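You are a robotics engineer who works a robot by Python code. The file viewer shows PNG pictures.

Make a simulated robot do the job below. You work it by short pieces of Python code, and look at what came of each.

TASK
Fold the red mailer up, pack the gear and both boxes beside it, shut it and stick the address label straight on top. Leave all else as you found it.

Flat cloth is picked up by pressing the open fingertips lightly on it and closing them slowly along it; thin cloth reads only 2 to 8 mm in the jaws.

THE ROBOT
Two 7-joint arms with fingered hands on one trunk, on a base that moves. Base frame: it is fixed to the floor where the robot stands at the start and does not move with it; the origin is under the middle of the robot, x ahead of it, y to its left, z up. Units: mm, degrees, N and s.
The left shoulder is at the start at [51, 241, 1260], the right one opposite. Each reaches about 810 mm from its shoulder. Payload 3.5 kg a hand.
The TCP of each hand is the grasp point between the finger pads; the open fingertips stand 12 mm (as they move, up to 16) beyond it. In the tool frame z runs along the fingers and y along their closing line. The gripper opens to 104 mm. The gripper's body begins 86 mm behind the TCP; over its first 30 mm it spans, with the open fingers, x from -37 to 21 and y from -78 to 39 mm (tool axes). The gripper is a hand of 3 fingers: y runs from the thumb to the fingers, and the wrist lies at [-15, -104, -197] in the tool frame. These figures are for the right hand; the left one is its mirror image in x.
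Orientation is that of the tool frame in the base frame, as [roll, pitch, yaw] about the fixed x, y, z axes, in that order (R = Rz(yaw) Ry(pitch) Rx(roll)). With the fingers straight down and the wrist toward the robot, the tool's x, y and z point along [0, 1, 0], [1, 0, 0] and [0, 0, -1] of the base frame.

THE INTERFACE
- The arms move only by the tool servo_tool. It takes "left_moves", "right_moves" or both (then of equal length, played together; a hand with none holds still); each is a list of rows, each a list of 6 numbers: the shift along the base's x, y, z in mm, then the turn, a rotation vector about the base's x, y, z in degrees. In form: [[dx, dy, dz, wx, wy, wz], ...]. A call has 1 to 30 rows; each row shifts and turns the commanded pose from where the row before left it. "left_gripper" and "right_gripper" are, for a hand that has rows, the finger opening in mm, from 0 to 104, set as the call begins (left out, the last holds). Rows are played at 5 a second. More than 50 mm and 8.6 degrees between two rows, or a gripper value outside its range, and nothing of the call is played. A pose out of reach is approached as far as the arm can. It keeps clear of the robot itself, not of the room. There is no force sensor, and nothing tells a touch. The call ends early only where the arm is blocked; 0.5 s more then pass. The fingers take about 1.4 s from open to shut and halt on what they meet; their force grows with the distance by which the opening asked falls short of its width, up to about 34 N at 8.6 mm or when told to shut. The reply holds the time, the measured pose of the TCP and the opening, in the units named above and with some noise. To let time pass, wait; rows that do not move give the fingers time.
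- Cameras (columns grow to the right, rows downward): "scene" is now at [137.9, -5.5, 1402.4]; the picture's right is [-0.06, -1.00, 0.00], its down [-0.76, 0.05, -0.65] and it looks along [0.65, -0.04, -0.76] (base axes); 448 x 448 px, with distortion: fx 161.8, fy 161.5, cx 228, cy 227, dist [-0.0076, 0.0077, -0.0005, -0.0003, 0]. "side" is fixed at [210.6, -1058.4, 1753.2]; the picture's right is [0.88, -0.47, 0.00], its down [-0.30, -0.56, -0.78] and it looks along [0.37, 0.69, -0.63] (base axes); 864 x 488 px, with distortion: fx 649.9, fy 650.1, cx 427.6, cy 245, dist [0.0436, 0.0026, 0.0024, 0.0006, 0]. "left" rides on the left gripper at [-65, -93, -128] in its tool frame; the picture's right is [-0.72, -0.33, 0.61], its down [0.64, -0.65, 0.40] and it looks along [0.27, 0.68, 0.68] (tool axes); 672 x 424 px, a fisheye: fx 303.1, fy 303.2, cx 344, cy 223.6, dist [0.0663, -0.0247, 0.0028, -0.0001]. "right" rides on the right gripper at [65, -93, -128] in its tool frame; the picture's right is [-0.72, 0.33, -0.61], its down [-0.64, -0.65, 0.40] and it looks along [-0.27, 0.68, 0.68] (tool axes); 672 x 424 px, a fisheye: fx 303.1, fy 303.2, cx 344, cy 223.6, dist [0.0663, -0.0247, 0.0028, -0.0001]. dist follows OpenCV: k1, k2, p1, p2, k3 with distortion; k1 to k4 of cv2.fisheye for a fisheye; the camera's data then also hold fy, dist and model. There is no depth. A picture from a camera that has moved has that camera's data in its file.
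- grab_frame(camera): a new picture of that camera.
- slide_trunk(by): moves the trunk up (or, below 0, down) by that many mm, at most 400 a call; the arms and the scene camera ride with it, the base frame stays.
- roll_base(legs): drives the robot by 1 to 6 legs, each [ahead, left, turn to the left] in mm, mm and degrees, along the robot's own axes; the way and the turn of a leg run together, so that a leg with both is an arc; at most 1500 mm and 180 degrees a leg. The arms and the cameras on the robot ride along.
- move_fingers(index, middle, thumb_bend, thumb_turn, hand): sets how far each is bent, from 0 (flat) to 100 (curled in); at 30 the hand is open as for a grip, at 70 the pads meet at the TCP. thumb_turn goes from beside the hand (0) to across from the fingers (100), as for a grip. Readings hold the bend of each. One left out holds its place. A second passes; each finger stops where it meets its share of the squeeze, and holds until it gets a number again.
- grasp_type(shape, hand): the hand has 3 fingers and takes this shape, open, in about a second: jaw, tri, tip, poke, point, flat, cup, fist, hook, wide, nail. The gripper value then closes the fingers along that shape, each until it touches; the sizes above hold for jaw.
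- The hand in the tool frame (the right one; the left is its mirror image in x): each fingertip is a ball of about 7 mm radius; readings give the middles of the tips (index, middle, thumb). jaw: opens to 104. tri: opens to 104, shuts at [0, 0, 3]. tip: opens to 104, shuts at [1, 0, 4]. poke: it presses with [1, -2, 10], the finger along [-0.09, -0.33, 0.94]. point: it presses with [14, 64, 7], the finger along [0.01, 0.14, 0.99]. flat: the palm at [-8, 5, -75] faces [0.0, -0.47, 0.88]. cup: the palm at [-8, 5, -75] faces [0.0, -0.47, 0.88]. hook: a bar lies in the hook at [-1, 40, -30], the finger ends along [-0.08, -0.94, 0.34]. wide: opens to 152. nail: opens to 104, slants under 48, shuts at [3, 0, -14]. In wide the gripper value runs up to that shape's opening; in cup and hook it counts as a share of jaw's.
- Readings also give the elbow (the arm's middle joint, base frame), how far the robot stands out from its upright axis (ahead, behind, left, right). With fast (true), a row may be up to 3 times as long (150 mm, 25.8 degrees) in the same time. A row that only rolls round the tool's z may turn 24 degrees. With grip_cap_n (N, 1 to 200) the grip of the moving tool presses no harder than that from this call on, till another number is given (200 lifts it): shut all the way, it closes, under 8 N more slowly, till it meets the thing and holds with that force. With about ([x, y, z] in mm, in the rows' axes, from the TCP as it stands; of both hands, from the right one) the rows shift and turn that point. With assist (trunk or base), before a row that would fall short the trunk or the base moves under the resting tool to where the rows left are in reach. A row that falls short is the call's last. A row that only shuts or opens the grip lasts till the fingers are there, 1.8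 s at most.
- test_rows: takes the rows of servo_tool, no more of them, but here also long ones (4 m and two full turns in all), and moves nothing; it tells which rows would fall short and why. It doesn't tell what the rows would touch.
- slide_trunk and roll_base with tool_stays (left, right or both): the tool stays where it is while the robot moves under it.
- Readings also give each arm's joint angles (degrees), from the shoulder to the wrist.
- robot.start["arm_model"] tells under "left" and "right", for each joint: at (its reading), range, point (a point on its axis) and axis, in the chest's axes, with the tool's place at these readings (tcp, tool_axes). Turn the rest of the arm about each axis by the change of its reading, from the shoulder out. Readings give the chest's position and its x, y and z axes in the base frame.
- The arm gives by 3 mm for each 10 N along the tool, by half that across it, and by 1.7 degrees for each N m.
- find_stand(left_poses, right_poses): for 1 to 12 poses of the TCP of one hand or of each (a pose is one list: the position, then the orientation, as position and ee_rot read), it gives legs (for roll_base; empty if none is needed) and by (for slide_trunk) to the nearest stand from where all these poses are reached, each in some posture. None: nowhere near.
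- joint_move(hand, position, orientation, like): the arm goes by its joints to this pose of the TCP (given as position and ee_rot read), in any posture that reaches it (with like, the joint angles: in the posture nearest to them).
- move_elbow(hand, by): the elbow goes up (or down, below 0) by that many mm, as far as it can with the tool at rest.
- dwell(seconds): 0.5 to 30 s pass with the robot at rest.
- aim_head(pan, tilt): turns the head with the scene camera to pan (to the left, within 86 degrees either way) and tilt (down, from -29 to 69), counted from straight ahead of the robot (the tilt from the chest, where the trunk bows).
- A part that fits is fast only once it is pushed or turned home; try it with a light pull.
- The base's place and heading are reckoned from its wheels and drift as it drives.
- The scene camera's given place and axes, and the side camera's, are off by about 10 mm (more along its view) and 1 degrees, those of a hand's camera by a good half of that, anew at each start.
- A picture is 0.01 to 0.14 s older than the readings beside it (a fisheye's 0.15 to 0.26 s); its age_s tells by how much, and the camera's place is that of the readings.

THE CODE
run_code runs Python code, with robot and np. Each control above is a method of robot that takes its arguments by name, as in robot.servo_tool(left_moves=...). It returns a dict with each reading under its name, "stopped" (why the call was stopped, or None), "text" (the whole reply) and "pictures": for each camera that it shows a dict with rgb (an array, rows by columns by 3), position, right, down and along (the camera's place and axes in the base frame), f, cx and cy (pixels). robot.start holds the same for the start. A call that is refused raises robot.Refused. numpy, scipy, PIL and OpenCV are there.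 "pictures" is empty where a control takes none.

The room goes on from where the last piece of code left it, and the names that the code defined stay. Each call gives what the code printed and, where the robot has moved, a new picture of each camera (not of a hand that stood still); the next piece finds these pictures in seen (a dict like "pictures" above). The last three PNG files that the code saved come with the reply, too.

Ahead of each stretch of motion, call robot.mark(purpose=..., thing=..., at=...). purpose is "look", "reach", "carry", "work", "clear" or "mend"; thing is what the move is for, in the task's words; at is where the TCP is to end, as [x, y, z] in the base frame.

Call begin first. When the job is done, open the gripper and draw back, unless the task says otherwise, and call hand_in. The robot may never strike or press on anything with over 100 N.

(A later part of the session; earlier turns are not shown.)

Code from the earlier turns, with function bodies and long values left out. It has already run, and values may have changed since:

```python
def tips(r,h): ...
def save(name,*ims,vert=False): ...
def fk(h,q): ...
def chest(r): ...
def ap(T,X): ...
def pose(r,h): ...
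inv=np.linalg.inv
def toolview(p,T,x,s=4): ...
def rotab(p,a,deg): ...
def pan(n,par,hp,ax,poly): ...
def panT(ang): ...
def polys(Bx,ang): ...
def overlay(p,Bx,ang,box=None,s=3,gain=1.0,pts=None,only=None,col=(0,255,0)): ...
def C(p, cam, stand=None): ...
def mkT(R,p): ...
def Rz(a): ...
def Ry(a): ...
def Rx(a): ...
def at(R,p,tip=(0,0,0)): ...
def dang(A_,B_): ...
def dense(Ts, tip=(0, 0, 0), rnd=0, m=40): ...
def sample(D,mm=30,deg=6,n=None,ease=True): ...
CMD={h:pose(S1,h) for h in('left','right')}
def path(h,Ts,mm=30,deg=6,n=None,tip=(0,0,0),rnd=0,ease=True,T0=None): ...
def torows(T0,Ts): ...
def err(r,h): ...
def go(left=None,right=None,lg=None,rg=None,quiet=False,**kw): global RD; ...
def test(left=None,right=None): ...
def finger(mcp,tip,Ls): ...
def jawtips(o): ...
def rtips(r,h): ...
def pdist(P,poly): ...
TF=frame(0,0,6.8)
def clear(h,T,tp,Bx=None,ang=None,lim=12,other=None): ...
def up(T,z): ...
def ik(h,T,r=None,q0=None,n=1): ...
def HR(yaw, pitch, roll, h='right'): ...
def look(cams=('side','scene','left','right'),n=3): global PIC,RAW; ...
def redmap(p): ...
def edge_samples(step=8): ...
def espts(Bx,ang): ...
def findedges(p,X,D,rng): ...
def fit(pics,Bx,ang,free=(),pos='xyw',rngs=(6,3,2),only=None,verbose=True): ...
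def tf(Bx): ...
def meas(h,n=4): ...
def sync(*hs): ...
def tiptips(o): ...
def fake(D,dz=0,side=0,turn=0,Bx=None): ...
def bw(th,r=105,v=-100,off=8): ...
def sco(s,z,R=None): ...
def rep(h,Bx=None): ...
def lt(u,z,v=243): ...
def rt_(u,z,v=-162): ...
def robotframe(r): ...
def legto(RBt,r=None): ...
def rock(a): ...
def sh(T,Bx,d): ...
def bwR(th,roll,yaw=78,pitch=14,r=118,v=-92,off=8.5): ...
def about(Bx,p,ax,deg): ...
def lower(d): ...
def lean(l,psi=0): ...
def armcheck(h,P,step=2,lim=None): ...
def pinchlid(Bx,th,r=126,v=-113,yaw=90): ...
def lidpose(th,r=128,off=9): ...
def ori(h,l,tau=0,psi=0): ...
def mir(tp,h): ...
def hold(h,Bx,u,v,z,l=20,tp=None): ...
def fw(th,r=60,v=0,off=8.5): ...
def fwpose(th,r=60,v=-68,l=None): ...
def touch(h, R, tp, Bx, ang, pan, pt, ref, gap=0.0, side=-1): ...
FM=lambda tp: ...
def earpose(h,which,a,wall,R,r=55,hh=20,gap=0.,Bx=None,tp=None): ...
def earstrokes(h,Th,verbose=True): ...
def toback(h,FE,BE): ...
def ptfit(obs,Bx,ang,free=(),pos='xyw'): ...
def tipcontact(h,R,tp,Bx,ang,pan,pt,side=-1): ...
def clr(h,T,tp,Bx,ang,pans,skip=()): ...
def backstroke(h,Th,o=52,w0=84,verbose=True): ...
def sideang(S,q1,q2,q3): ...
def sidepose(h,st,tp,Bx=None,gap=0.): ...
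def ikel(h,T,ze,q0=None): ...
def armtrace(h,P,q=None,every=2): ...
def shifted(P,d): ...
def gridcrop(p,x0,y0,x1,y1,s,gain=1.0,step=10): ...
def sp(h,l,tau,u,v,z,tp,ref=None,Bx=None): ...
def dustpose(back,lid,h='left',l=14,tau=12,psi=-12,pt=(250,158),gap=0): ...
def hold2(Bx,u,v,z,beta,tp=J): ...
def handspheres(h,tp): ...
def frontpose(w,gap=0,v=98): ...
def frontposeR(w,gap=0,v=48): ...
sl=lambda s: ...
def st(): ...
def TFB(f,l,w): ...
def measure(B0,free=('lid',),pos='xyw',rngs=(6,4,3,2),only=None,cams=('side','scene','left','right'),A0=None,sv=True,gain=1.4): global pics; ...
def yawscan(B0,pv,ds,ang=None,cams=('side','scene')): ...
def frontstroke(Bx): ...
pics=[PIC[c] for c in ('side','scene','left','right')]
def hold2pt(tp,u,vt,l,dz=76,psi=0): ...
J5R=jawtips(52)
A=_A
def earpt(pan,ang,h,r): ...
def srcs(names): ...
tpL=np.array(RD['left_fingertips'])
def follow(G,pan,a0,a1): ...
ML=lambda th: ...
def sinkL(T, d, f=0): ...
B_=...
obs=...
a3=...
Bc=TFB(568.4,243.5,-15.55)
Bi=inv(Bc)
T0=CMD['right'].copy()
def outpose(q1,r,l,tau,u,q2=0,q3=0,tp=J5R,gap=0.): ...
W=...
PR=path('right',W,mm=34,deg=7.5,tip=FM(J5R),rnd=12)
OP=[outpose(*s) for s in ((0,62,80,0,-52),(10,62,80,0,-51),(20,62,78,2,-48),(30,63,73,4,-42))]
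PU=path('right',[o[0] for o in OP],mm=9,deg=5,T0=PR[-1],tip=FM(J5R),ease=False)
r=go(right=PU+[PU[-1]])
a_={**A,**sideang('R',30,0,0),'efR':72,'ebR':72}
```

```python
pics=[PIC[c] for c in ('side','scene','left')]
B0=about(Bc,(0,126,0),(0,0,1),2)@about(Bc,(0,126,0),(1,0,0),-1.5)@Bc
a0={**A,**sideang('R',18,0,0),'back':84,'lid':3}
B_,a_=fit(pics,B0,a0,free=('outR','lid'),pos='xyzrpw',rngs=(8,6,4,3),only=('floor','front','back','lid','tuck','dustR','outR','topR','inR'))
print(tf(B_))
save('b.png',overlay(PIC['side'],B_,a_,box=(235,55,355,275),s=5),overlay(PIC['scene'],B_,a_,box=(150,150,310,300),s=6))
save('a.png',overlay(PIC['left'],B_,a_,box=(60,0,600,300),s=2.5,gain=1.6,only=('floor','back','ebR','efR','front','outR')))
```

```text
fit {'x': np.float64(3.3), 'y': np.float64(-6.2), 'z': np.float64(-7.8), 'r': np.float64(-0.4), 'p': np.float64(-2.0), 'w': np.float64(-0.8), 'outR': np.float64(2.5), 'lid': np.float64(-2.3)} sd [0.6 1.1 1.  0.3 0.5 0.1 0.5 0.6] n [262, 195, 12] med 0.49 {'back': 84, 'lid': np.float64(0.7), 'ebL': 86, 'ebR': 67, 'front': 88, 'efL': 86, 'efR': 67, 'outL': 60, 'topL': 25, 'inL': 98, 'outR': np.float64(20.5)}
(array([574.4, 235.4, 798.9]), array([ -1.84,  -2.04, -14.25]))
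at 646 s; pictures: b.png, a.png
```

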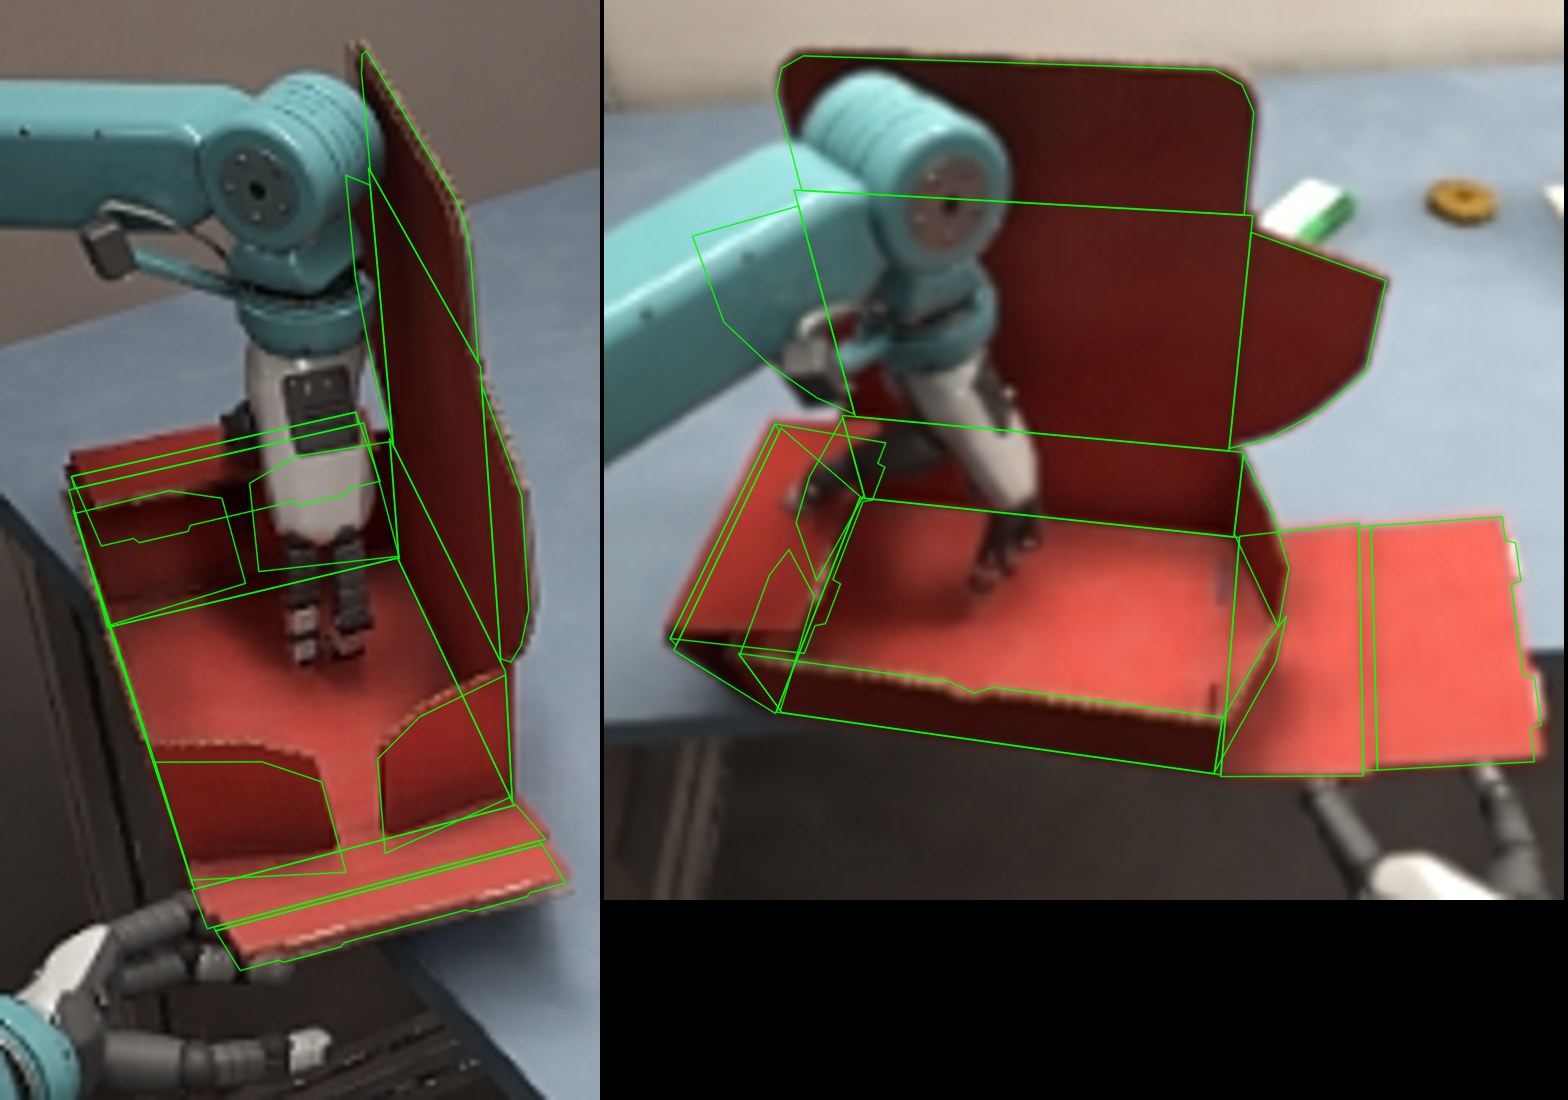

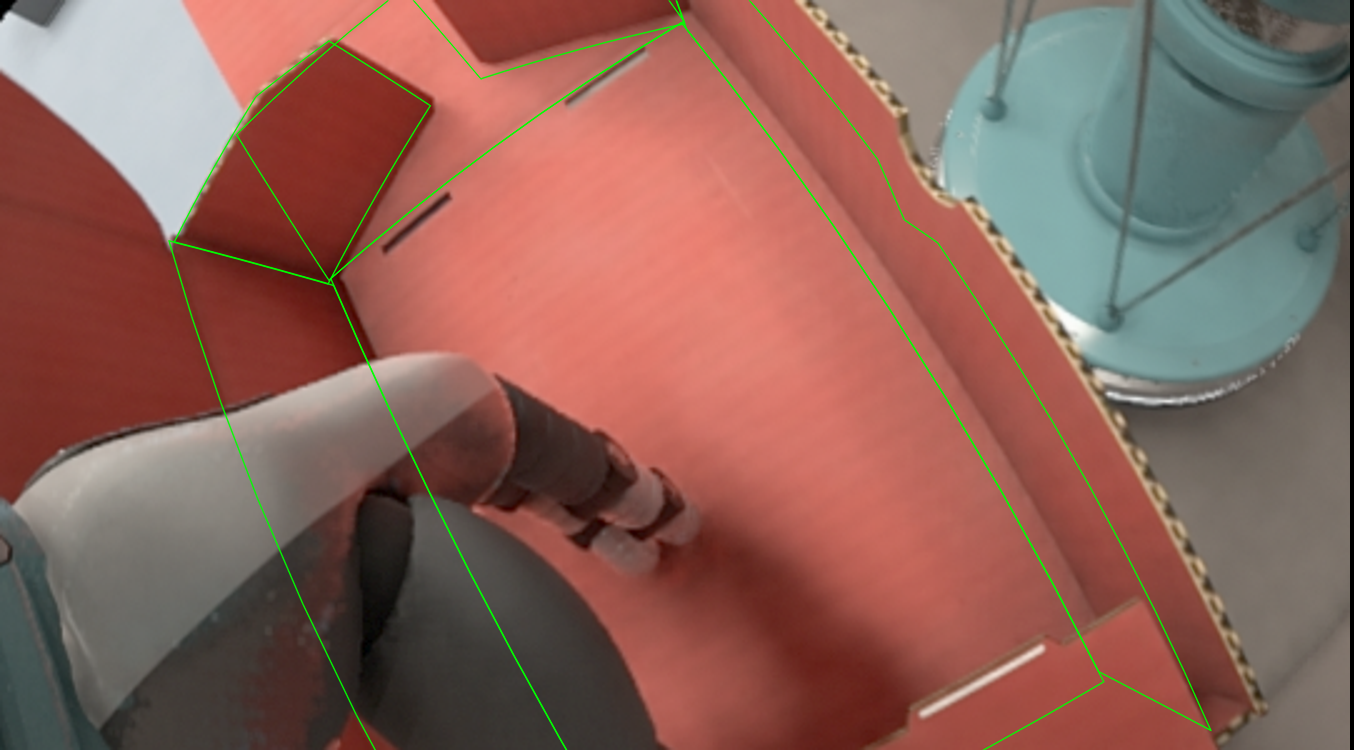

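```python
Bc=about(Bc,(5,60,0),(0,0,1),1.5)@Bc; Bi=inv(Bc); print(tf(Bc))
A.update(back=84,lid=3,front=85)
tL=ap(Bi,tips(RD,'left')); T0L=CMD['left'].copy()
OP=[outpose(*s) for s in ((38,65,70,8,-38),(48,68,64,12,-30))]
for T,nm,d in OP: print(nm,ap(Bi@T,J5R).round().tolist(),clear('right',T,J5R,Bc,{**A,'outR':40},lim=8))
print(ap(Bi@CMD['right'],J5R).round().tolist())
PU=[CMD['right']]*2+path('right',[o[0] for o in OP],mm=7,deg=4,tip=FM(J5R),ease=False)
PL=[sinkL(T0L,-7*s,0.5*s) for s in (.4,.8,1)]
test(left=PL,right=PU)
robot.mark(purpose='work',thing='right side wall of the red mailer',at=PU[-1][:3,3].round().tolist())
r=go(left=PL,right=PU+[PU[-1]])
print('L',ap(Bi,tips(RD,'left')).round(1).tolist(),'R',ap(Bi,tips(RD,'right')).round(1).tolist())
look(); a_={**A,**sideang('R',48,0,0),'efR':80,'ebR':80}
save('b.png',overlay(PIC['side'],Bc,a_,box=(235,55,355,275),s=5),overlay(PIC['scene'],Bc,a_,box=(150,150,310,300),s=6))
save('a.png',overlay(PIC['left'],Bc,a_,box=(60,0,600,300),s=2.5,gain=1.6,only=('floor','back','ebR','efR','front','outR')))
```

```text
(array([569.9, 243. , 803.2]), array([  0.  ,   0.  , -14.05]))
middle1 [[-41.0, -200.0, 2.0], [-35.0, -200.0, 18.0], [-31.0, -266.0, 5.0]] {'outR': (2, 'middle1'), 'topR': (3, 'middle1'), 'inR': (5, 'middle1')}
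middle1 [[-34.0, -195.0, 21.0], [-26.0, -195.0, 36.0], [-20.0, -260.0, 21.0]] {'outR': (-6, 'middle2'), 'topR': (-9, 'middle2'), 'inR': (-7, 'middle2')}
[[-52.0, -198.0, -10.0], [-46.0, -198.0, 6.0], [-48.0, -264.0, -5.0]]
left every row is in reach
left fingertips at the last pose, as now bent (base frame): [[547.0, 338.0, 800.0], [564.0, 338.0, 797.0], [556.0, 424.0, 880.0]]
right every row is in reach
right fingertips at the last pose, as now bent (base frame): [[481.0, 118.0, 823.0], [488.0, 117.0, 838.0], [487.0, 51.0, 823.0]]
t 651.5 stopped None base [48.6, 226.5, 5.5] chest [109.1, 235.4, 1170.9]
  left [558.0, 369.8, 852.0] [-140.0, 3.3, 1.9] open 94.8 jaw bend [31.0, 29.0, 37.0, 97.0] q [75.5, 7.9, -70.2, 67.4, 63.0, -99.5, -39.4] elb [387.6, 518.6, 1056.2]
  right [482.5, 86.1, 825.9] [168.4, 64.3, 173.1] open 52.0 jaw bend [50.0, 51.0, 50.0, 100.0] q [20.7, 68.0, -65.9, 128.0, -59.7, -24.2, 34.4] elb [216.1, -262.6, 1032.7]
  err left [ 2.6 -8.7 12.2] [-2.2 -1.3 -0.1]
  err right [ 2.3  0.1 -2. ] [-0.2 -0.3 -0. ]
L [[11.4, 20.4, 10.4], [28.2, 20.6, 6.4], [7.8, 107.9, 85.1]] R [[-31.4, -194.5, 18.7], [-24.1, -195.8, 34.1], [-17.3, -260.1, 17.7]]
at 660 s; pictures: scene, right, left, side, b.png, a.png
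```

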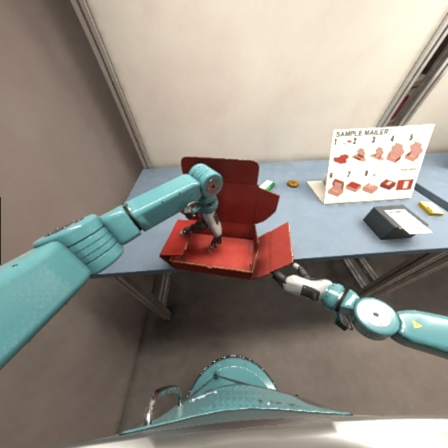

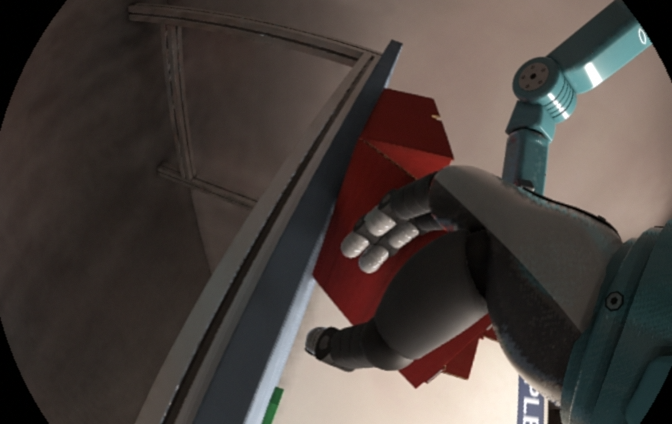

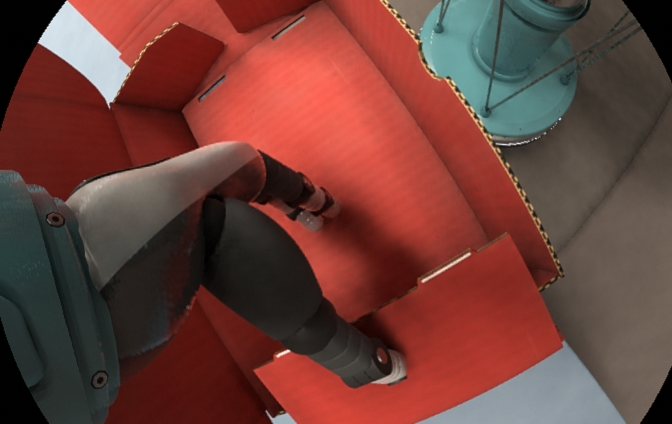

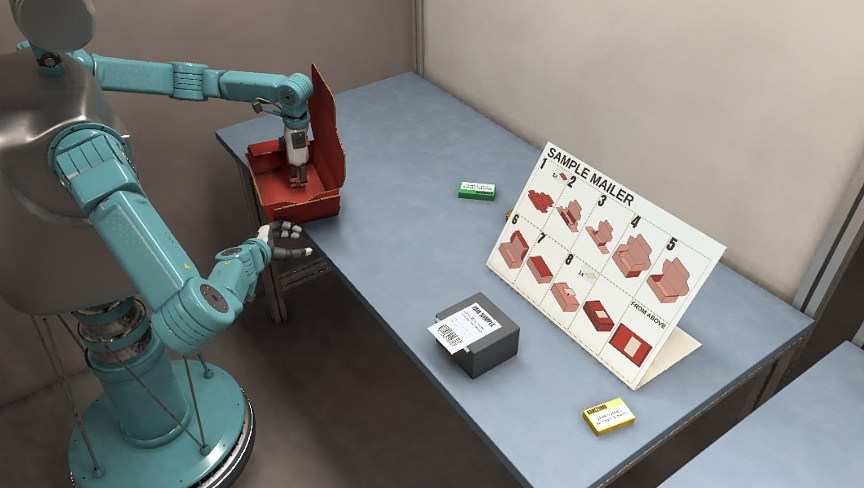

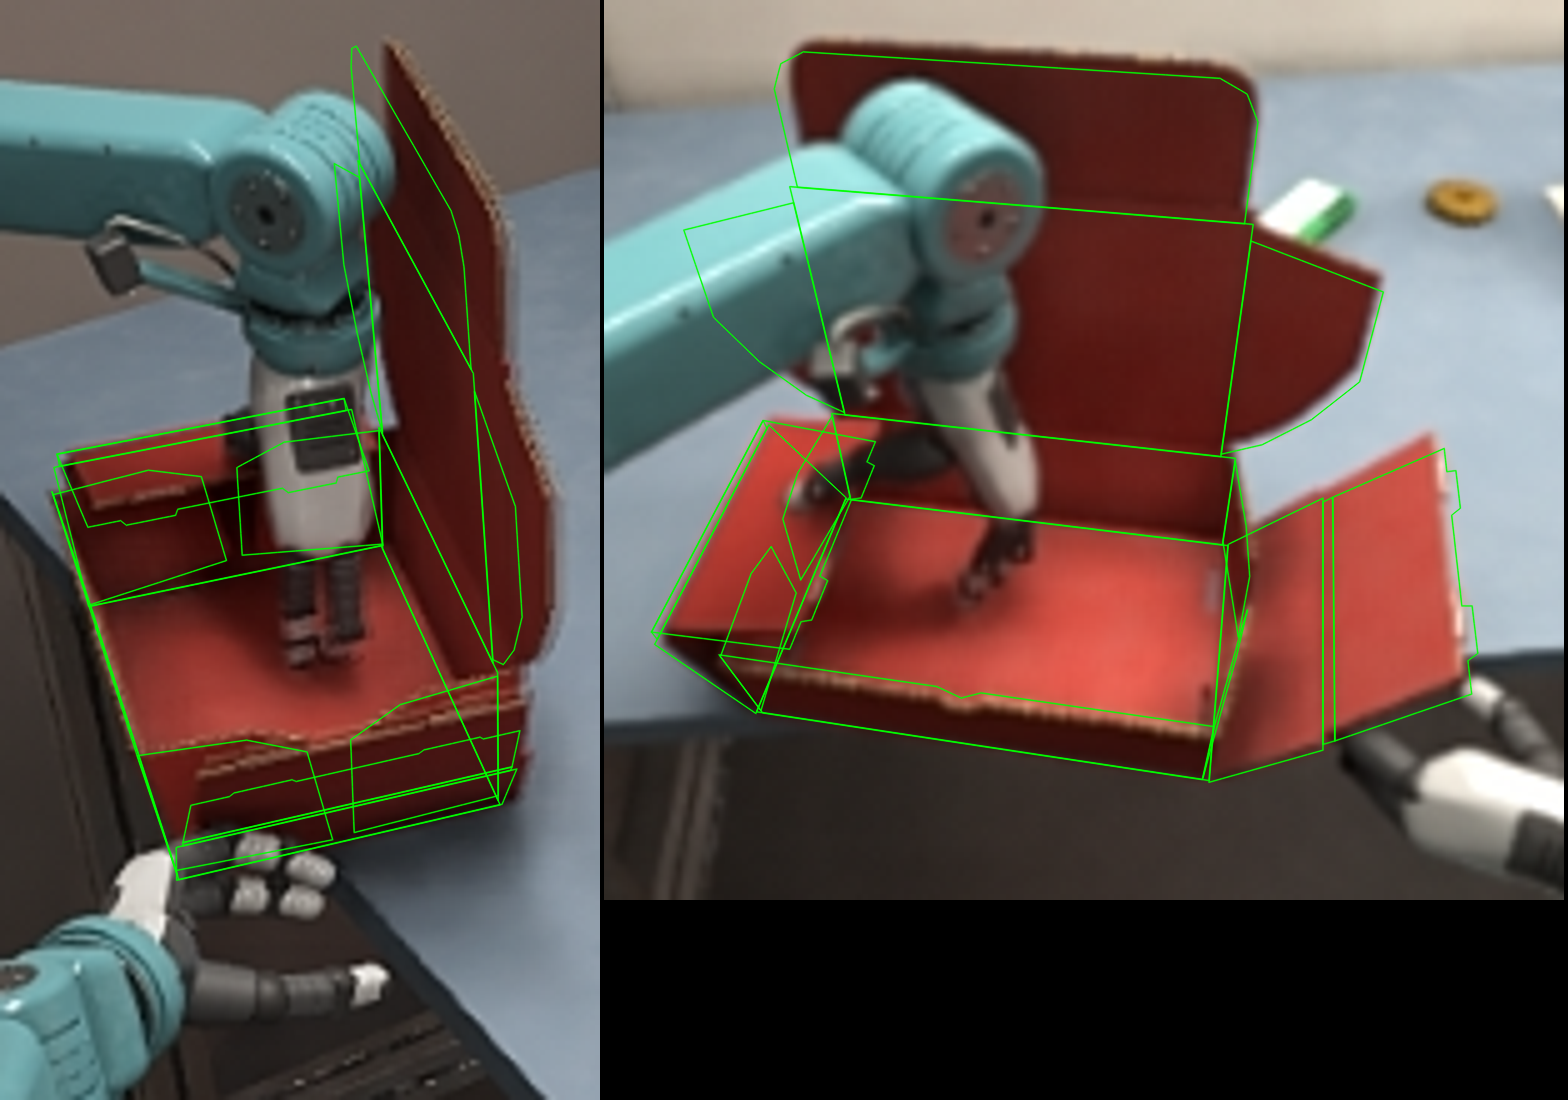

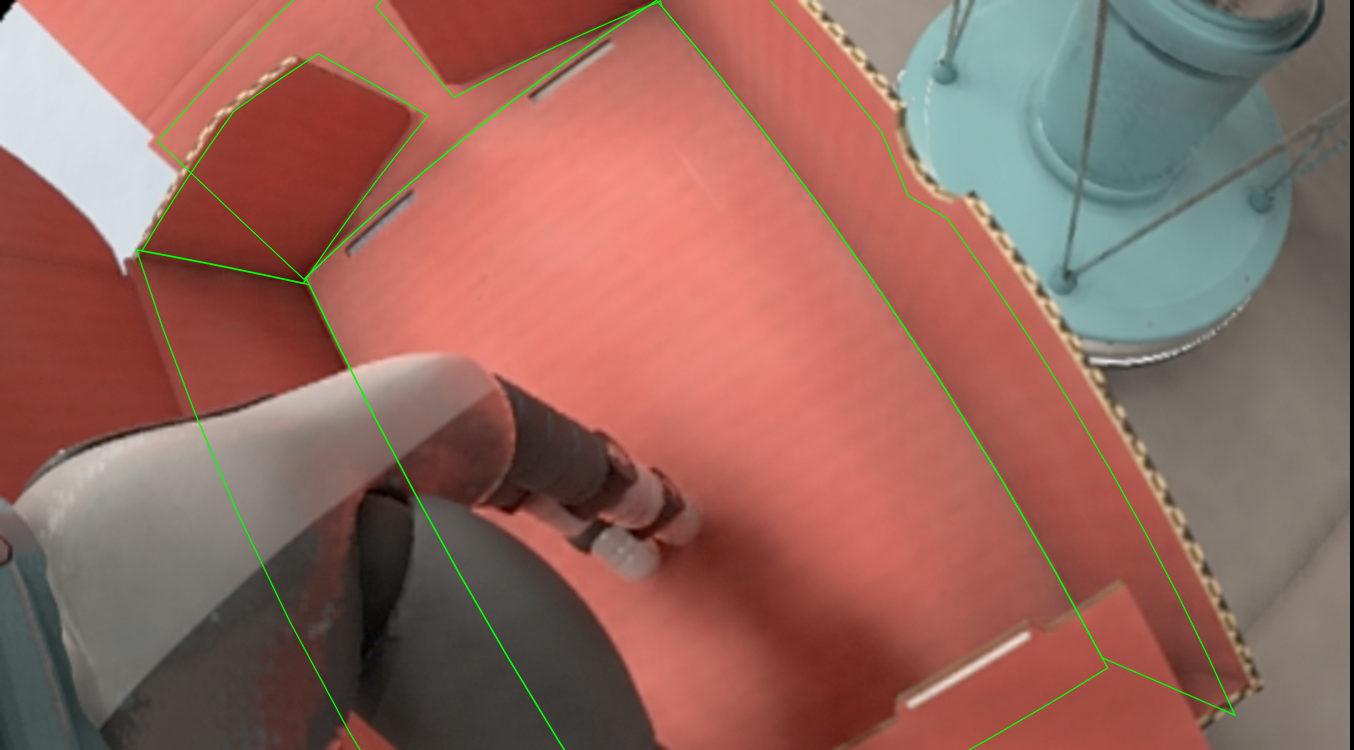

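```python
pics=[PIC[c] for c in ('side','scene','left','right')]
B0=about(Bc,(0,100,0),(0,0,1),1.2)@Bc
a0={**A,**sideang('R',52,0,0),'back':80,'lid':3,'front':80,'ebR':78,'efR':78}
B_,a_=fit(pics,B0,a0,free=('outR','lid','back','front'),pos='xyw',rngs=(8,6,4,3),only=('floor','front','back','lid','tuck','dustR','outR','topR','inR'))
print(tf(B_))
save('b.png',overlay(PIC['side'],B_,a_,box=(235,55,355,275),s=4),overlay(PIC['scene'],B_,a_,box=(150,150,310,300),s=5))
save('a.png',overlay(PIC['left'],B_,a_,box=(60,0,600,300),s=2,gain=1.6,only=('floor','back','ebR','efR','front','outR')))
```

```text
fit {'x': np.float64(-0.8), 'y': np.float64(0.7), 'w': np.float64(-0.9), 'outR': np.float64(-2.3), 'lid': np.float64(5.5), 'back': np.float64(-3.2), 'front': np.float64(4.4)} sd [0.3 0.4 0.1 0.4 1.  0.7 0.5] n [264, 204, 19, 225] med 0.64 {'back': np.float64(76.8), 'lid': np.float64(8.5), 'ebL': 86, 'ebR': 78, 'front': np.float64(84.4), 'efL': 86, 'efR': 78, 'outL': 60, 'topL': 25, 'inL': 98, 'outR': np.float64(49.7)}
(array([571.3, 243.4, 803.2]), array([  0.  ,   0.  , -13.78]))
at 660 s; pictures: b.png, a.png
```

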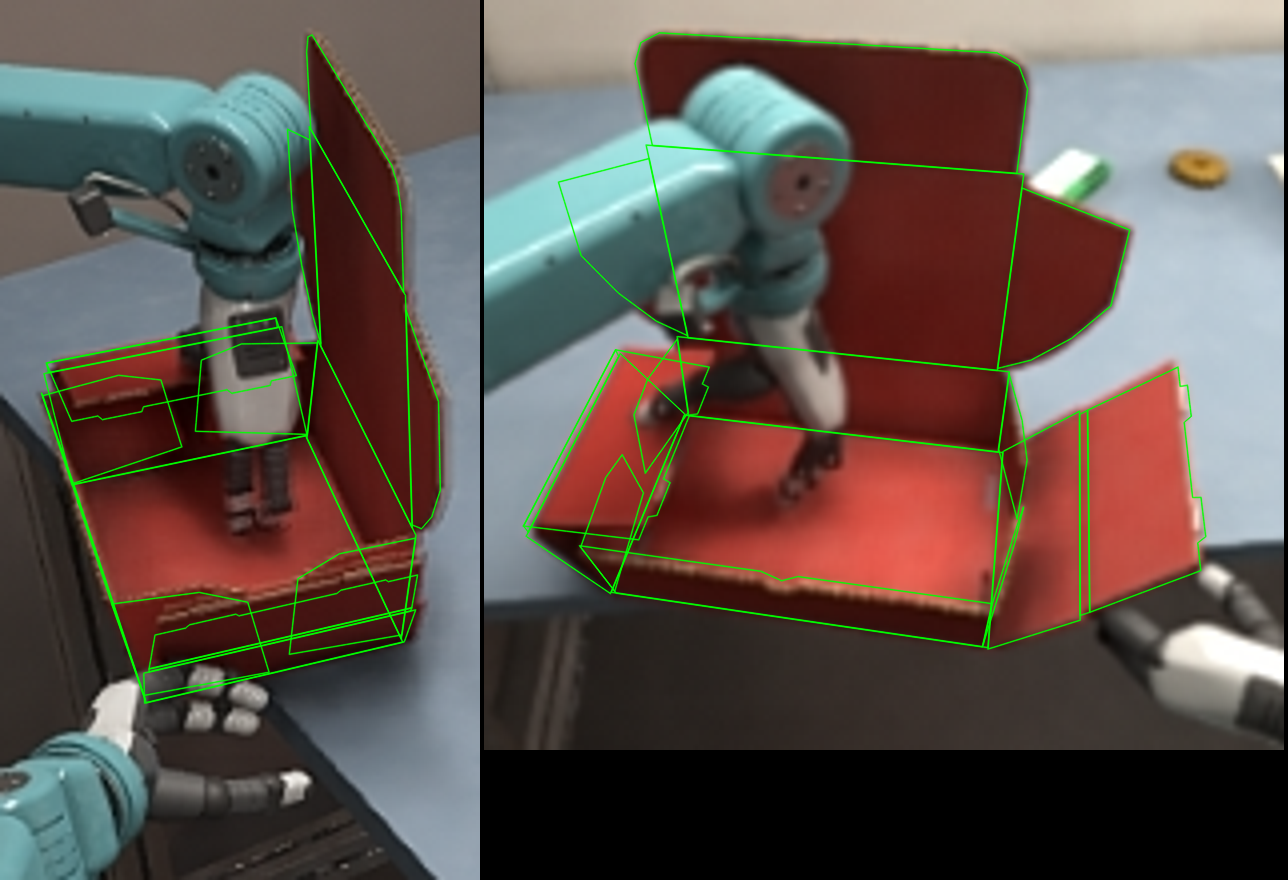

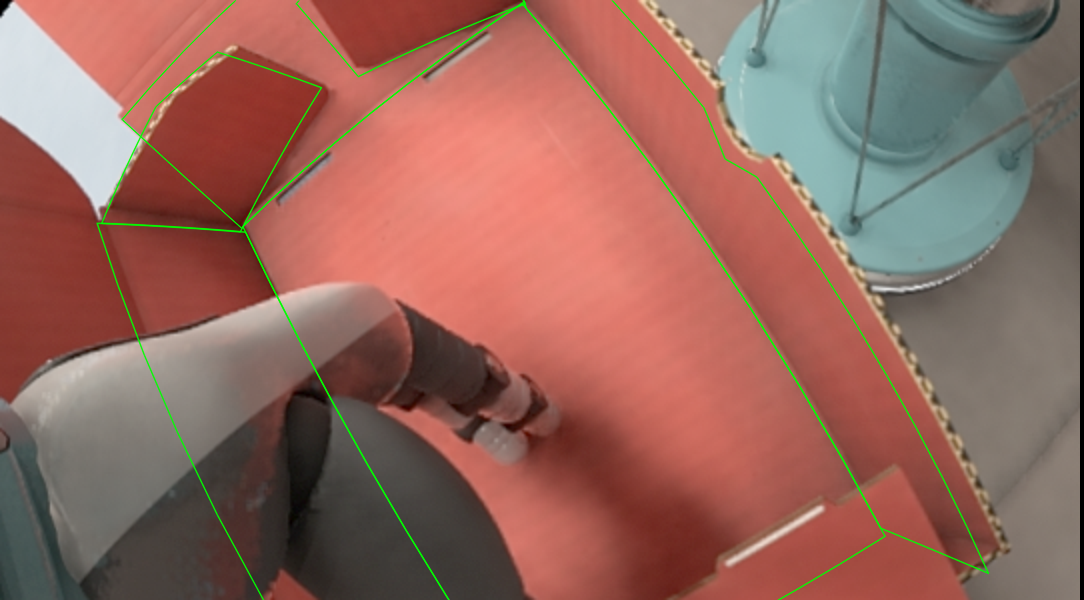

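```python
Bc=TFB(571.5,243.3,-13.5); Bi=inv(Bc)
A.update(back=79,lid=6,front=79,ebR=72,efR=72,outR=28,topR=0,inR=0)
p0=earpt('ebR',A,46,48); G0=Bc@mkT(ori('right',17,3,15),p0)
W=[sp('right',66,8,-52,215,8,J5R),sp('right',58,5,-50,285,22,J5R),sp('right',38,4,-25,305,70,J5R),Bc@at(ori('right',22,4,6),(0,-255,112),FM(J5R)),Bc@at(ori('right',15,3,14),(28,-140,108),FM(J5R)),sh(G0,Bc,(-10,-2,50)),G0]
PR=path('right',W,mm=36,deg=7.5,tip=FM(J5R),rnd=14)
print(len(PR)); test(right=PR)
for i,T in enumerate(PR): print(i,ap(Bi@T,J5R).round().astype(int).tolist(),clear('right',T,J5R,Bc,{**A,'outR':20},lim=12),clear('right',T,J5R,Bc,{**A,'outR':36},lim=12,other=(pose(RD,'left'),tpL)))
armtrace('right',PR,every=2)
```

```text
15
right every row is in reach
right fingertips at the last pose, as now bent (base frame): [[556.0, 199.0, 851.0], [572.0, 202.0, 856.0], [572.0, 134.0, 850.0]]
0 [[-48, -207, 9], [-41, -207, 24], [-37, -273, 10]] {'outR': (-2, 'index2'), 'topR': (-7, 'middle3'), 'inR': (-7, 'middle3')} {'outR': (-1, 'middle1'), 'topR': (-5, 'middle1'), 'inR': (-5, 'middle1')}
1 [[-55, -237, 5], [-47, -237, 20], [-46, -303, 7]] {'inR': (-9, 'middle2')} {}
2 [[-55, -270, 12], [-46, -270, 26], [-47, -336, 14]] {'inR': (-6, 'middle2')} {}
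3 [[-49, -290, 27], [-39, -289, 40], [-42, -356, 29]] {'inR': (-6, 'middle2')} {}
4 [[-41, -297, 44], [-29, -296, 56], [-34, -363, 46]] {'inR': (6, 'index2')} {}
5 [[-33, -302, 62], [-20, -302, 72], [-26, -368, 63]] {} {}
6 [[-24, -289, 80], [-9, -287, 89], [-15, -354, 80]] {} {}
7 [[-14, -268, 98], [1, -267, 105], [-2, -334, 98]] {} {'inR': (11, 'index3')}
8 [[-4, -241, 109], [12, -238, 114], [11, -306, 108]] {} {}
9 [[4, -209, 108], [20, -206, 113], [21, -273, 107]] {} {}
10 [[11, -177, 107], [27, -173, 111], [31, -241, 106]] {} {'inR': (10, 'thumb3')}
11 [[19, -145, 106], [35, -141, 110], [41, -208, 105]] {} {}
12 [[19, -113, 98], [35, -109, 102], [42, -176, 97]] {} {}
13 [[25, -108, 66], [41, -103, 70], [48, -170, 65]] {} {}
14 [[28, -107, 49], [44, -102, 54], [52, -169, 49]] {} {'outR': (6, 'thumb3'), 'topR': (9, 'thumb3'), 'inR': (12, 'thumb3')}
0 elb [ 172. -292. 1036.] wr [291. -76. 905.] q [ 17.  69. -66. 129. -65. -28.  37.] 0.0
2 elb [ 160. -315. 1098.] wr [ 272. -123.  927.] q [ 13.  81. -66. 132. -70. -29.  50.] 0.0
4 elb [ 159. -323. 1162.] wr [ 307. -155.  994.] q [ 17.  93. -56. 136. -41. -15.  46.] 0.0
6 elb [ 215. -307. 1240.] wr [ 368. -162. 1056.] q [-20. 110.  -9. 133. -16.  -3.  50.] 0.0
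8 elb [ 286. -262. 1288.] wr [ 446. -134. 1098.] q [-32. 127.  11. 124.  -5.  10.  61.] 0.0
10 elb [ 347. -214. 1292.] wr [ 500.  -79. 1101.] q [-43. 139.  23. 115.   0.  14.  65.] 0.0
12 elb [ 387. -177. 1273.] wr [ 532.  -20. 1092.] q [-52. 147.  34. 108. -12.  14.  80.] 0.0
14 elb [ 403. -176. 1227.] wr [ 542.  -16. 1044.] q [-63. 147.  39. 102. -20.  12.  83.] 0.0
at 662 s; pictures: scene, side
```

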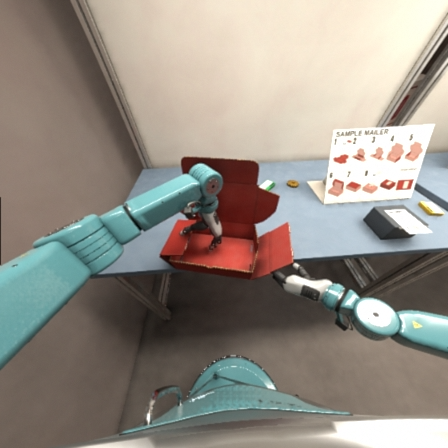

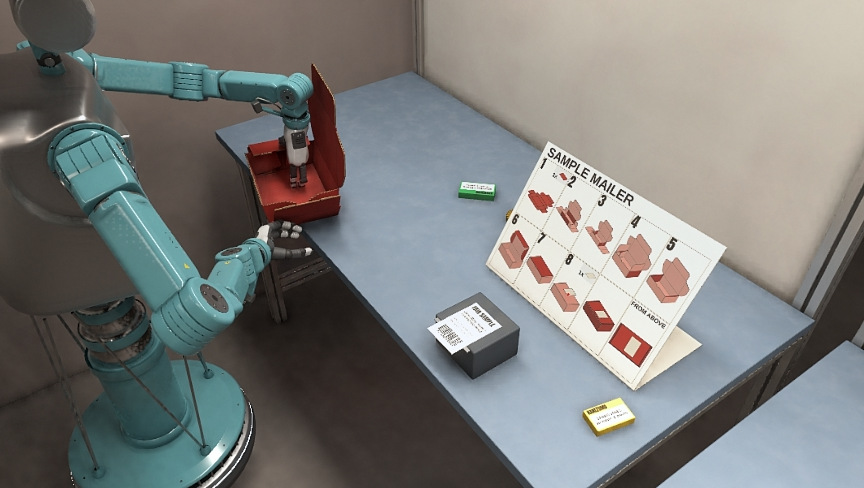

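```python
W=[sp('right',66,8,-50,218,4,J5R),sp('right',55,5,-40,298,14,J5R),sp('right',34,3,-15,312,70,J5R),Bc@at(ori('right',20,2,4),(8,-255,114),FM(J5R)),Bc@at(ori('right',15,3,14),(28,-140,110),FM(J5R)),sh(G0,Bc,(-10,2,50)),sh(G0,Bc,(0,3,0))]
PR=path('right',W,mm=36,deg=7.5,tip=FM(J5R),rnd=14)
print(len(PR)); test(right=PR)
for i,T in enumerate(PR): print(i,ap(Bi@T,J5R).round().astype(int).tolist(),clear('right',T,J5R,Bc,{**A,'outR':20},lim=8),clear('right',T,J5R,Bc,{**A,'outR':36},lim=8))
robot.mark(purpose='mend',thing='back wall of the red mailer, pushed back by the side panel',at=PR[-1][:3,3].round().tolist())
r=go(right=PR[:10])
print('L',ap(Bi,tips(RD,'left')).round(1).tolist(),'R',ap(Bi,tips(RD,'right')).round(1).tolist())
B_,a_=measure(Bc,free=('outR','lid','ebR'),rngs=(10,6,4,3),only=('floor','back','lid','tuck','dustR','outR','topR','inR','ebR'),sv=False)
save('b.png',overlay(PIC['right'],B_,a_,box=(0,40,520,424),s=2,gain=1.5),overlay(PIC['scene'],B_,a_,box=(150,150,310,300),s=5))
```

```text
15
right every row is in reach
right fingertips at the last pose, as now bent (base frame): [[556.0, 202.0, 851.0], [572.0, 205.0, 856.0], [573.0, 137.0, 851.0]]
0 [[-47, -208, 7], [-39, -208, 22], [-35, -274, 8]] {'outR': (-3, 'middle2'), 'topR': (-8, 'middle3'), 'inR': (-8, 'middle3')} {'outR': (0, 'middle1'), 'topR': (-3, 'middle1'), 'inR': (-4, 'middle1')}
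1 [[-52, -239, -1], [-43, -239, 14], [-42, -305, 1]] {'inR': (-7, 'middle2')} {}
2 [[-48, -274, 4], [-38, -273, 18], [-40, -340, 6]] {'inR': (-5, 'middle1')} {}
3 [[-42, -300, 15], [-31, -299, 28], [-35, -366, 17]] {'inR': (2, 'middle2')} {}
4 [[-34, -305, 35], [-22, -304, 46], [-27, -371, 37]] {} {}
5 [[-26, -310, 55], [-13, -309, 65], [-20, -376, 56]] {} {}
6 [[-17, -299, 76], [-2, -298, 84], [-10, -365, 78]] {} {}
7 [[-7, -273, 97], [9, -272, 103], [2, -339, 98]] {} {}
8 [[2, -244, 111], [18, -242, 116], [14, -310, 112]] {} {}
9 [[8, -211, 110], [24, -208, 115], [23, -276, 110]] {} {}
10 [[14, -177, 109], [30, -174, 113], [33, -241, 109]] {} {}
11 [[19, -144, 108], [35, -139, 111], [41, -207, 107]] {} {}
12 [[19, -111, 99], [35, -106, 103], [42, -173, 98]] {} {}
13 [[25, -104, 66], [41, -99, 71], [48, -167, 66]] {} {}
14 [[28, -104, 49], [44, -99, 54], [52, -166, 49]] {} {'outR': (8, 'thumb3')}
t 667.2 stopped None base [48.6, 226.6, 5.5] chest [107.8, 236.1, 1172.1]
  right [527.8, 65.2, 916.9] [178.0, 17.7, -178.5] open 52.1 jaw bend [50.0, 50.0, 50.0, 100.0] q [-35.3, 144.0, 9.2, 118.3, 42.3, 15.6, 25.9] elb [359.8, -155.9, 1323.7]
  err left [-0.6 -1.9 13. ] [-1.2 -0.5 -0.3]
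  err right [ 0.1 -1.1 -0.3] [-0.3  0.3  0.1]
L [[5.3, 26.6, 10.6], [21.8, 29.6, 7.8], [3.9, 113.1, 86.3]] R [[8.3, -211.4, 109.3], [23.6, -209.9, 114.3], [23.0, -276.8, 109.3]]
fit {'x': np.float64(0.3), 'y': np.float64(-1.0), 'w': np.float64(-0.1), 'outR': np.float64(-2.3), 'lid': np.float64(0.2), 'ebR': np.float64(4.1)} sd [0.4 0.5 0.1 0.2 0.1 1.8] n [218, 170, 20, 101] med 0.65 {'back': 79, 'lid': np.float64(6.2), 'ebL': 86, 'ebR': np.float64(76.1), 'front': 79, 'efL': 86, 'efR': 72, 'outL': 60, 'topL': 25, 'inL': 98, 'outR': np.float64(25.7)}
(array([571.6, 242.3, 803.2]), array([  0.  ,   0.  , -13.62]))
at 675 s; pictures: scene, right, side, b.png
```

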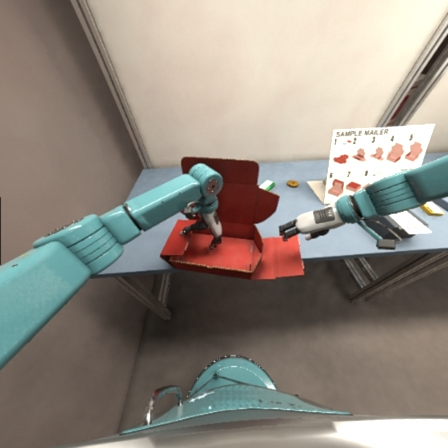

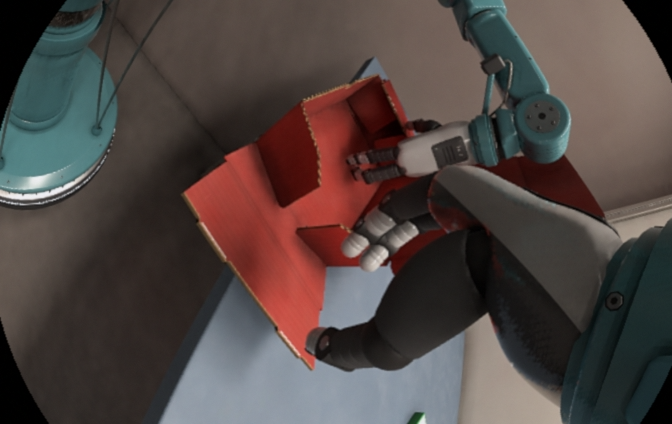

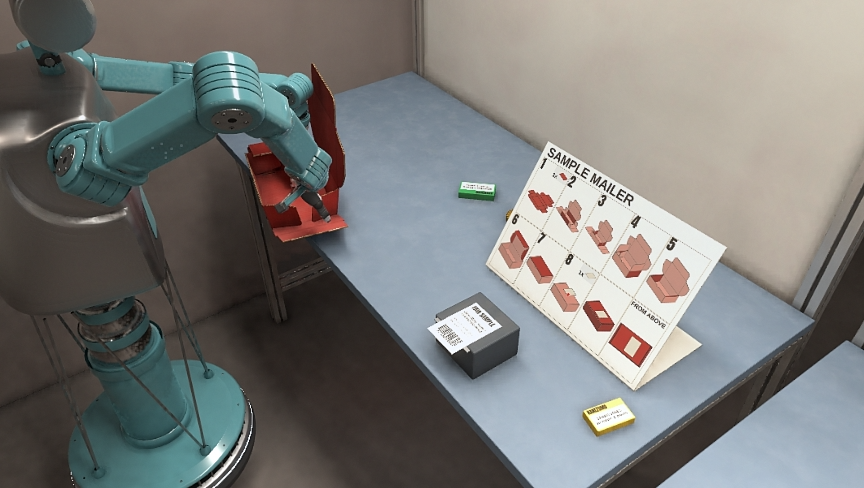

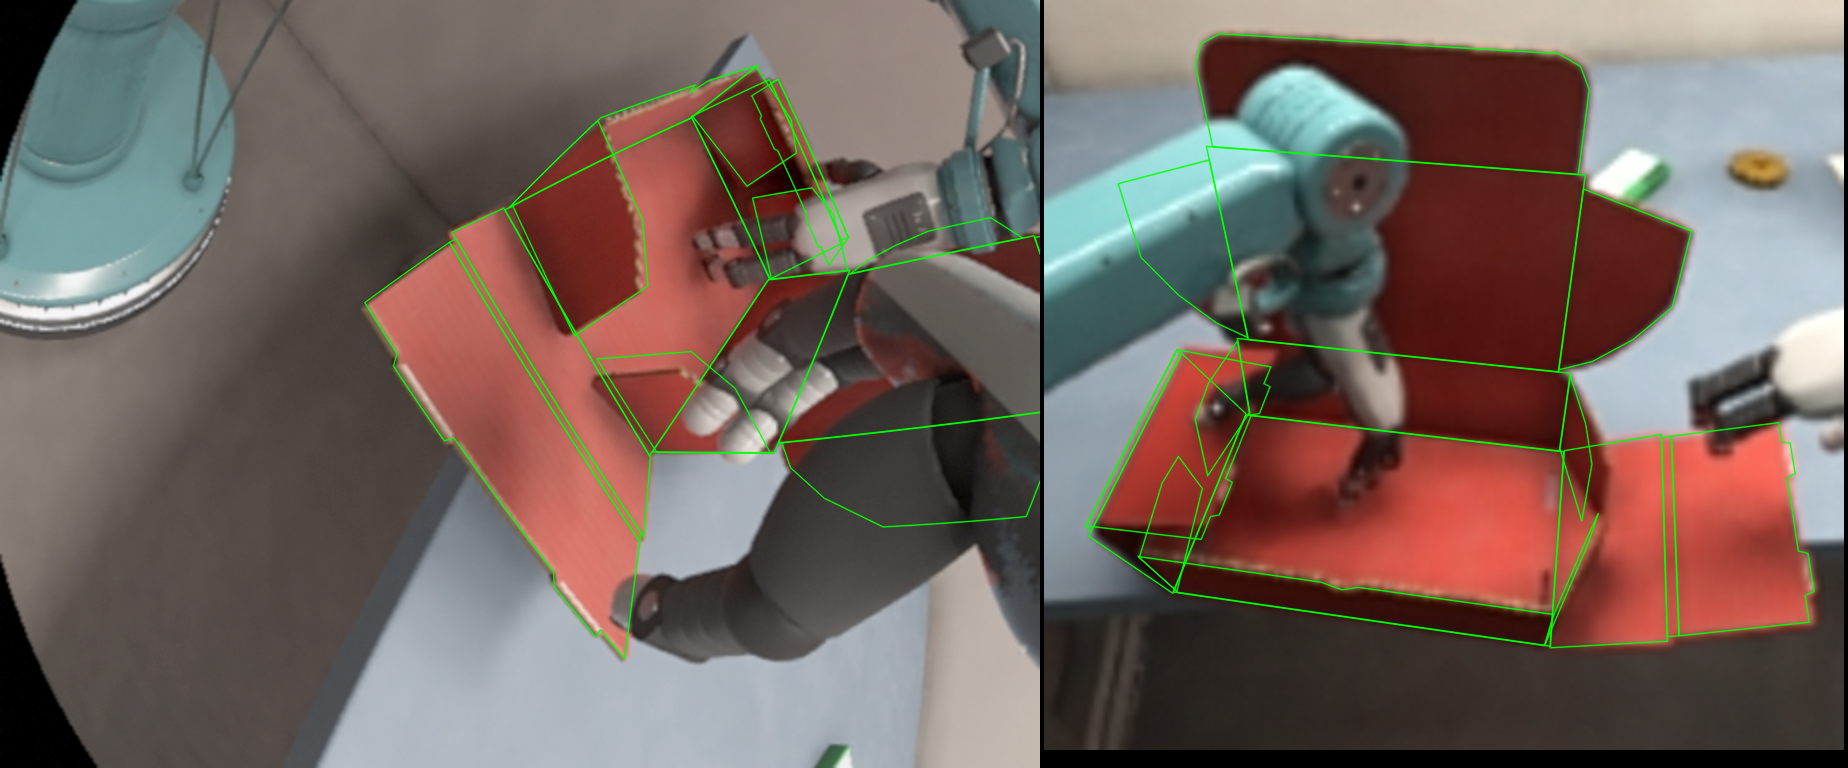

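```python
print([ (j['range']) for j in robot.start['arm_model']['right']['joints']] if 'joints' in robot.start['arm_model']['right'] else robot.start['arm_model']['right'])
Bc=TFB(571.5,242.6,-13.6); Bi=inv(Bc)
A.update(back=79,lid=6,front=79.5,ebR=67,efR=69,outR=25.7)
p0=earpt('ebR',A,46,48); G0=Bc@mkT(ori('right',17,3,18),p0)
W=[Bc@at(ori('right',15,3,14),(28,-140,110),FM(J5R)),sh(G0,Bc,(-10,2,50)),sh(G0,Bc,(0,1,1))]
PR=path('right',W,mm=32,deg=7.5,tip=FM(J5R),rnd=14)
PB=[follow(PR[-1],'ebR',A,{**A,'back':79+s*11.5,'ebR':67+s*24}) for s in (.12,.3,.5,.7,.88,1)]
q0=earpt('efR',A,46,48); F0=Bc@mkT(ori('right',22,3,-17),q0)
PF=path('right',[Bc@mkT(ori('right',26,3,-5),(2,-137,50)),F0],mm=20,deg=6,rnd=8,T0=PB[-1])
PB2=[follow(F0,'efR',A,{**A,'front':79.5+s*11,'efR':69+s*23}) for s in (.25,.5,.75,1)]
test(right=PR+PB+PF+PB2)
armtrace('right',PR+PB+PF+PB2,every=3)
for T in (PR[-1],PB[-1],F0,PB2[-1]): print(clear('right',T,J5R,Bc,{**A,'outR':26,'back':85},lim=14))
```

```text
{'at': [-20.95, 40.87, 53.39, 128.49, 63.2, -89.16, -3.89], 'range': [[-66.0, 170.0], [-23.0, 147.0], [-147.0, 147.0], [2.0, 144.0], [-164.0, 164.0], [-115.0, 115.0], [-172.0, 172.0]], 'point': [[20.0, -173.5, 0.0], [20.0, -240.5, 0.0], [-4.5, -299.7, -63.9], [-40.2, -455.3, -205.0], [34.0, -486.9, -157.4], [176.2, -499.8, -33.1], [213.0, -499.8, -74.0]], 'axis': [[0.0, -1.0, 0.0], [-0.9339, 0.0, 0.3576], [-0.2704, -0.6544, -0.7061], [-0.6101, -0.4509, 0.6515], [0.7512, -0.0678, 0.6566], [-0.0503, -0.9977, -0.0455], [0.669, 0.0001, -0.7432]], 'slides': [False, False, False, False, False, False, False], 'tcp': [297.4, -484.6, -220.5], 'tool_axes': [[-0.0001, 1.0, 0.0001], [0.9962, 0.0001, 0.087], [0.087, 0.0001, -0.9962]]}
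right right hand would fall short: row 10, 11, 12, 15, 16, 17, 18, 19, 20, 21 (row 10: joint 1, 7 at its end (1 is at the shoulder); short by 6.0 mm and 5.0 degrees; another posture of the arm reaches the last pose; with assist the robot looks for a place from which the rows are in reach)
right fingertips at the last pose, as now bent (base frame): [[491.0, 224.0, 842.0], [508.0, 224.0, 845.0], [497.0, 157.0, 844.0]]
0 elb [ 347. -185. 1327.] wr [ 489.  -90. 1105.] q [-37. 147.  11. 117.  43.  17.  27.] 0.0
3 elb [ 389. -176. 1266.] wr [ 539.  -20. 1088.] q [-54. 147.  36. 105. -11.  16.  77.] 0.0
6 elb [ 402. -175. 1230.] wr [ 537.  -14. 1044.] q [-63. 147.  39. 103. -24.  11.  86.] 0.0
9 elb [ 401. -179. 1218.] wr [ 519.   11. 1049.] q [ -66.  146.   46.  107. -106.   13.  172.] 26.5
12 elb [ 398. -185. 1217.] wr [ 517.    7. 1052.] q [ -66.  144.   46.  108. -103.   14.  172.] 52.3
15 elb [ 372. -219. 1211.] wr [ 486.  -17. 1054.] q [-66. 136.  47. 116. -99.  15. 172.] 77.1
18 elb [ 390. -197. 1215.] wr [ 489.    8. 1053.] q [-66. 141.  47. 115. -97.  16. 172.] 46.3
20 elb [ 403. -176. 1218.] wr [ 489.   27. 1046.] q [-66. 146.  45. 114. -99.  14. 172.] 8.7
{}
{'ebR': (-1, 'thumb2')}
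{}
{'efR': (-1, 'thumb3')}
at 678 s; pictures: scene, side
```

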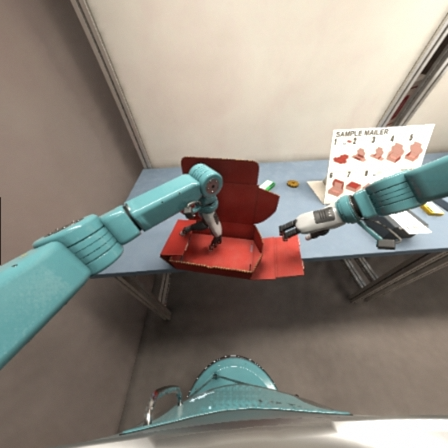

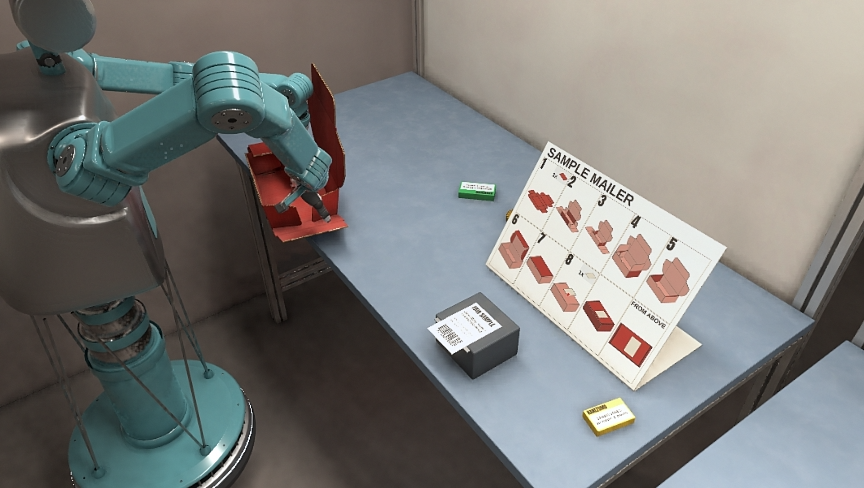

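```python
def swing(h,T,q=None,dz=-15,n=22):
    q=np.array(RD[h+'_joint angles'] if q is None else q,float); c,Rch=chest(RD); z=(c+Rch@fk(h,q)[2][3])[2]
    for i in range(n):
        z+=dz; q=ikel(h,T,z,q); p,R,pts=fk(h,q)
        if i%2==1: print(round(z),ap(inv(TF),c+Rch@pts[3]).round(),q.round(),np.linalg.norm(c+Rch@p-T[:3,3]).round(1))
    return q
q=swing('right',CMD['right'],n=18)
```

```text
1296 [ 319. -235. 1296.] [-38. 134.  18. 119.  -8.  12.  71.] 0.0
1266 [ 307. -259. 1266.] [-43. 126.  27. 119. -45.  16. 105.] 0.0
1236 [ 297. -275. 1236.] [-50. 120.  38. 119. -63.  22. 119.] 0.0
1206 [ 288. -286. 1206.] [-60. 115.  52. 119. -72.  28. 126.] 0.0
1176 [ 285. -289. 1192.] [-66. 114.  59. 119. -75.  32. 128.] 0.0
1146 [ 284. -289. 1192.] [-66. 114.  59. 119. -75.  32. 127.] 0.1
1116 [ 284. -289. 1192.] [-66. 114.  59. 119. -75.  32. 127.] 0.2
1086 [ 284. -289. 1192.] [-66. 114.  59. 119. -75.  31. 127.] 0.3
1056 [ 284. -289. 1192.] [-66. 114.  59. 119. -75.  31. 127.] 0.4
at 678 s; pictures: none, as the robot has not moved
```

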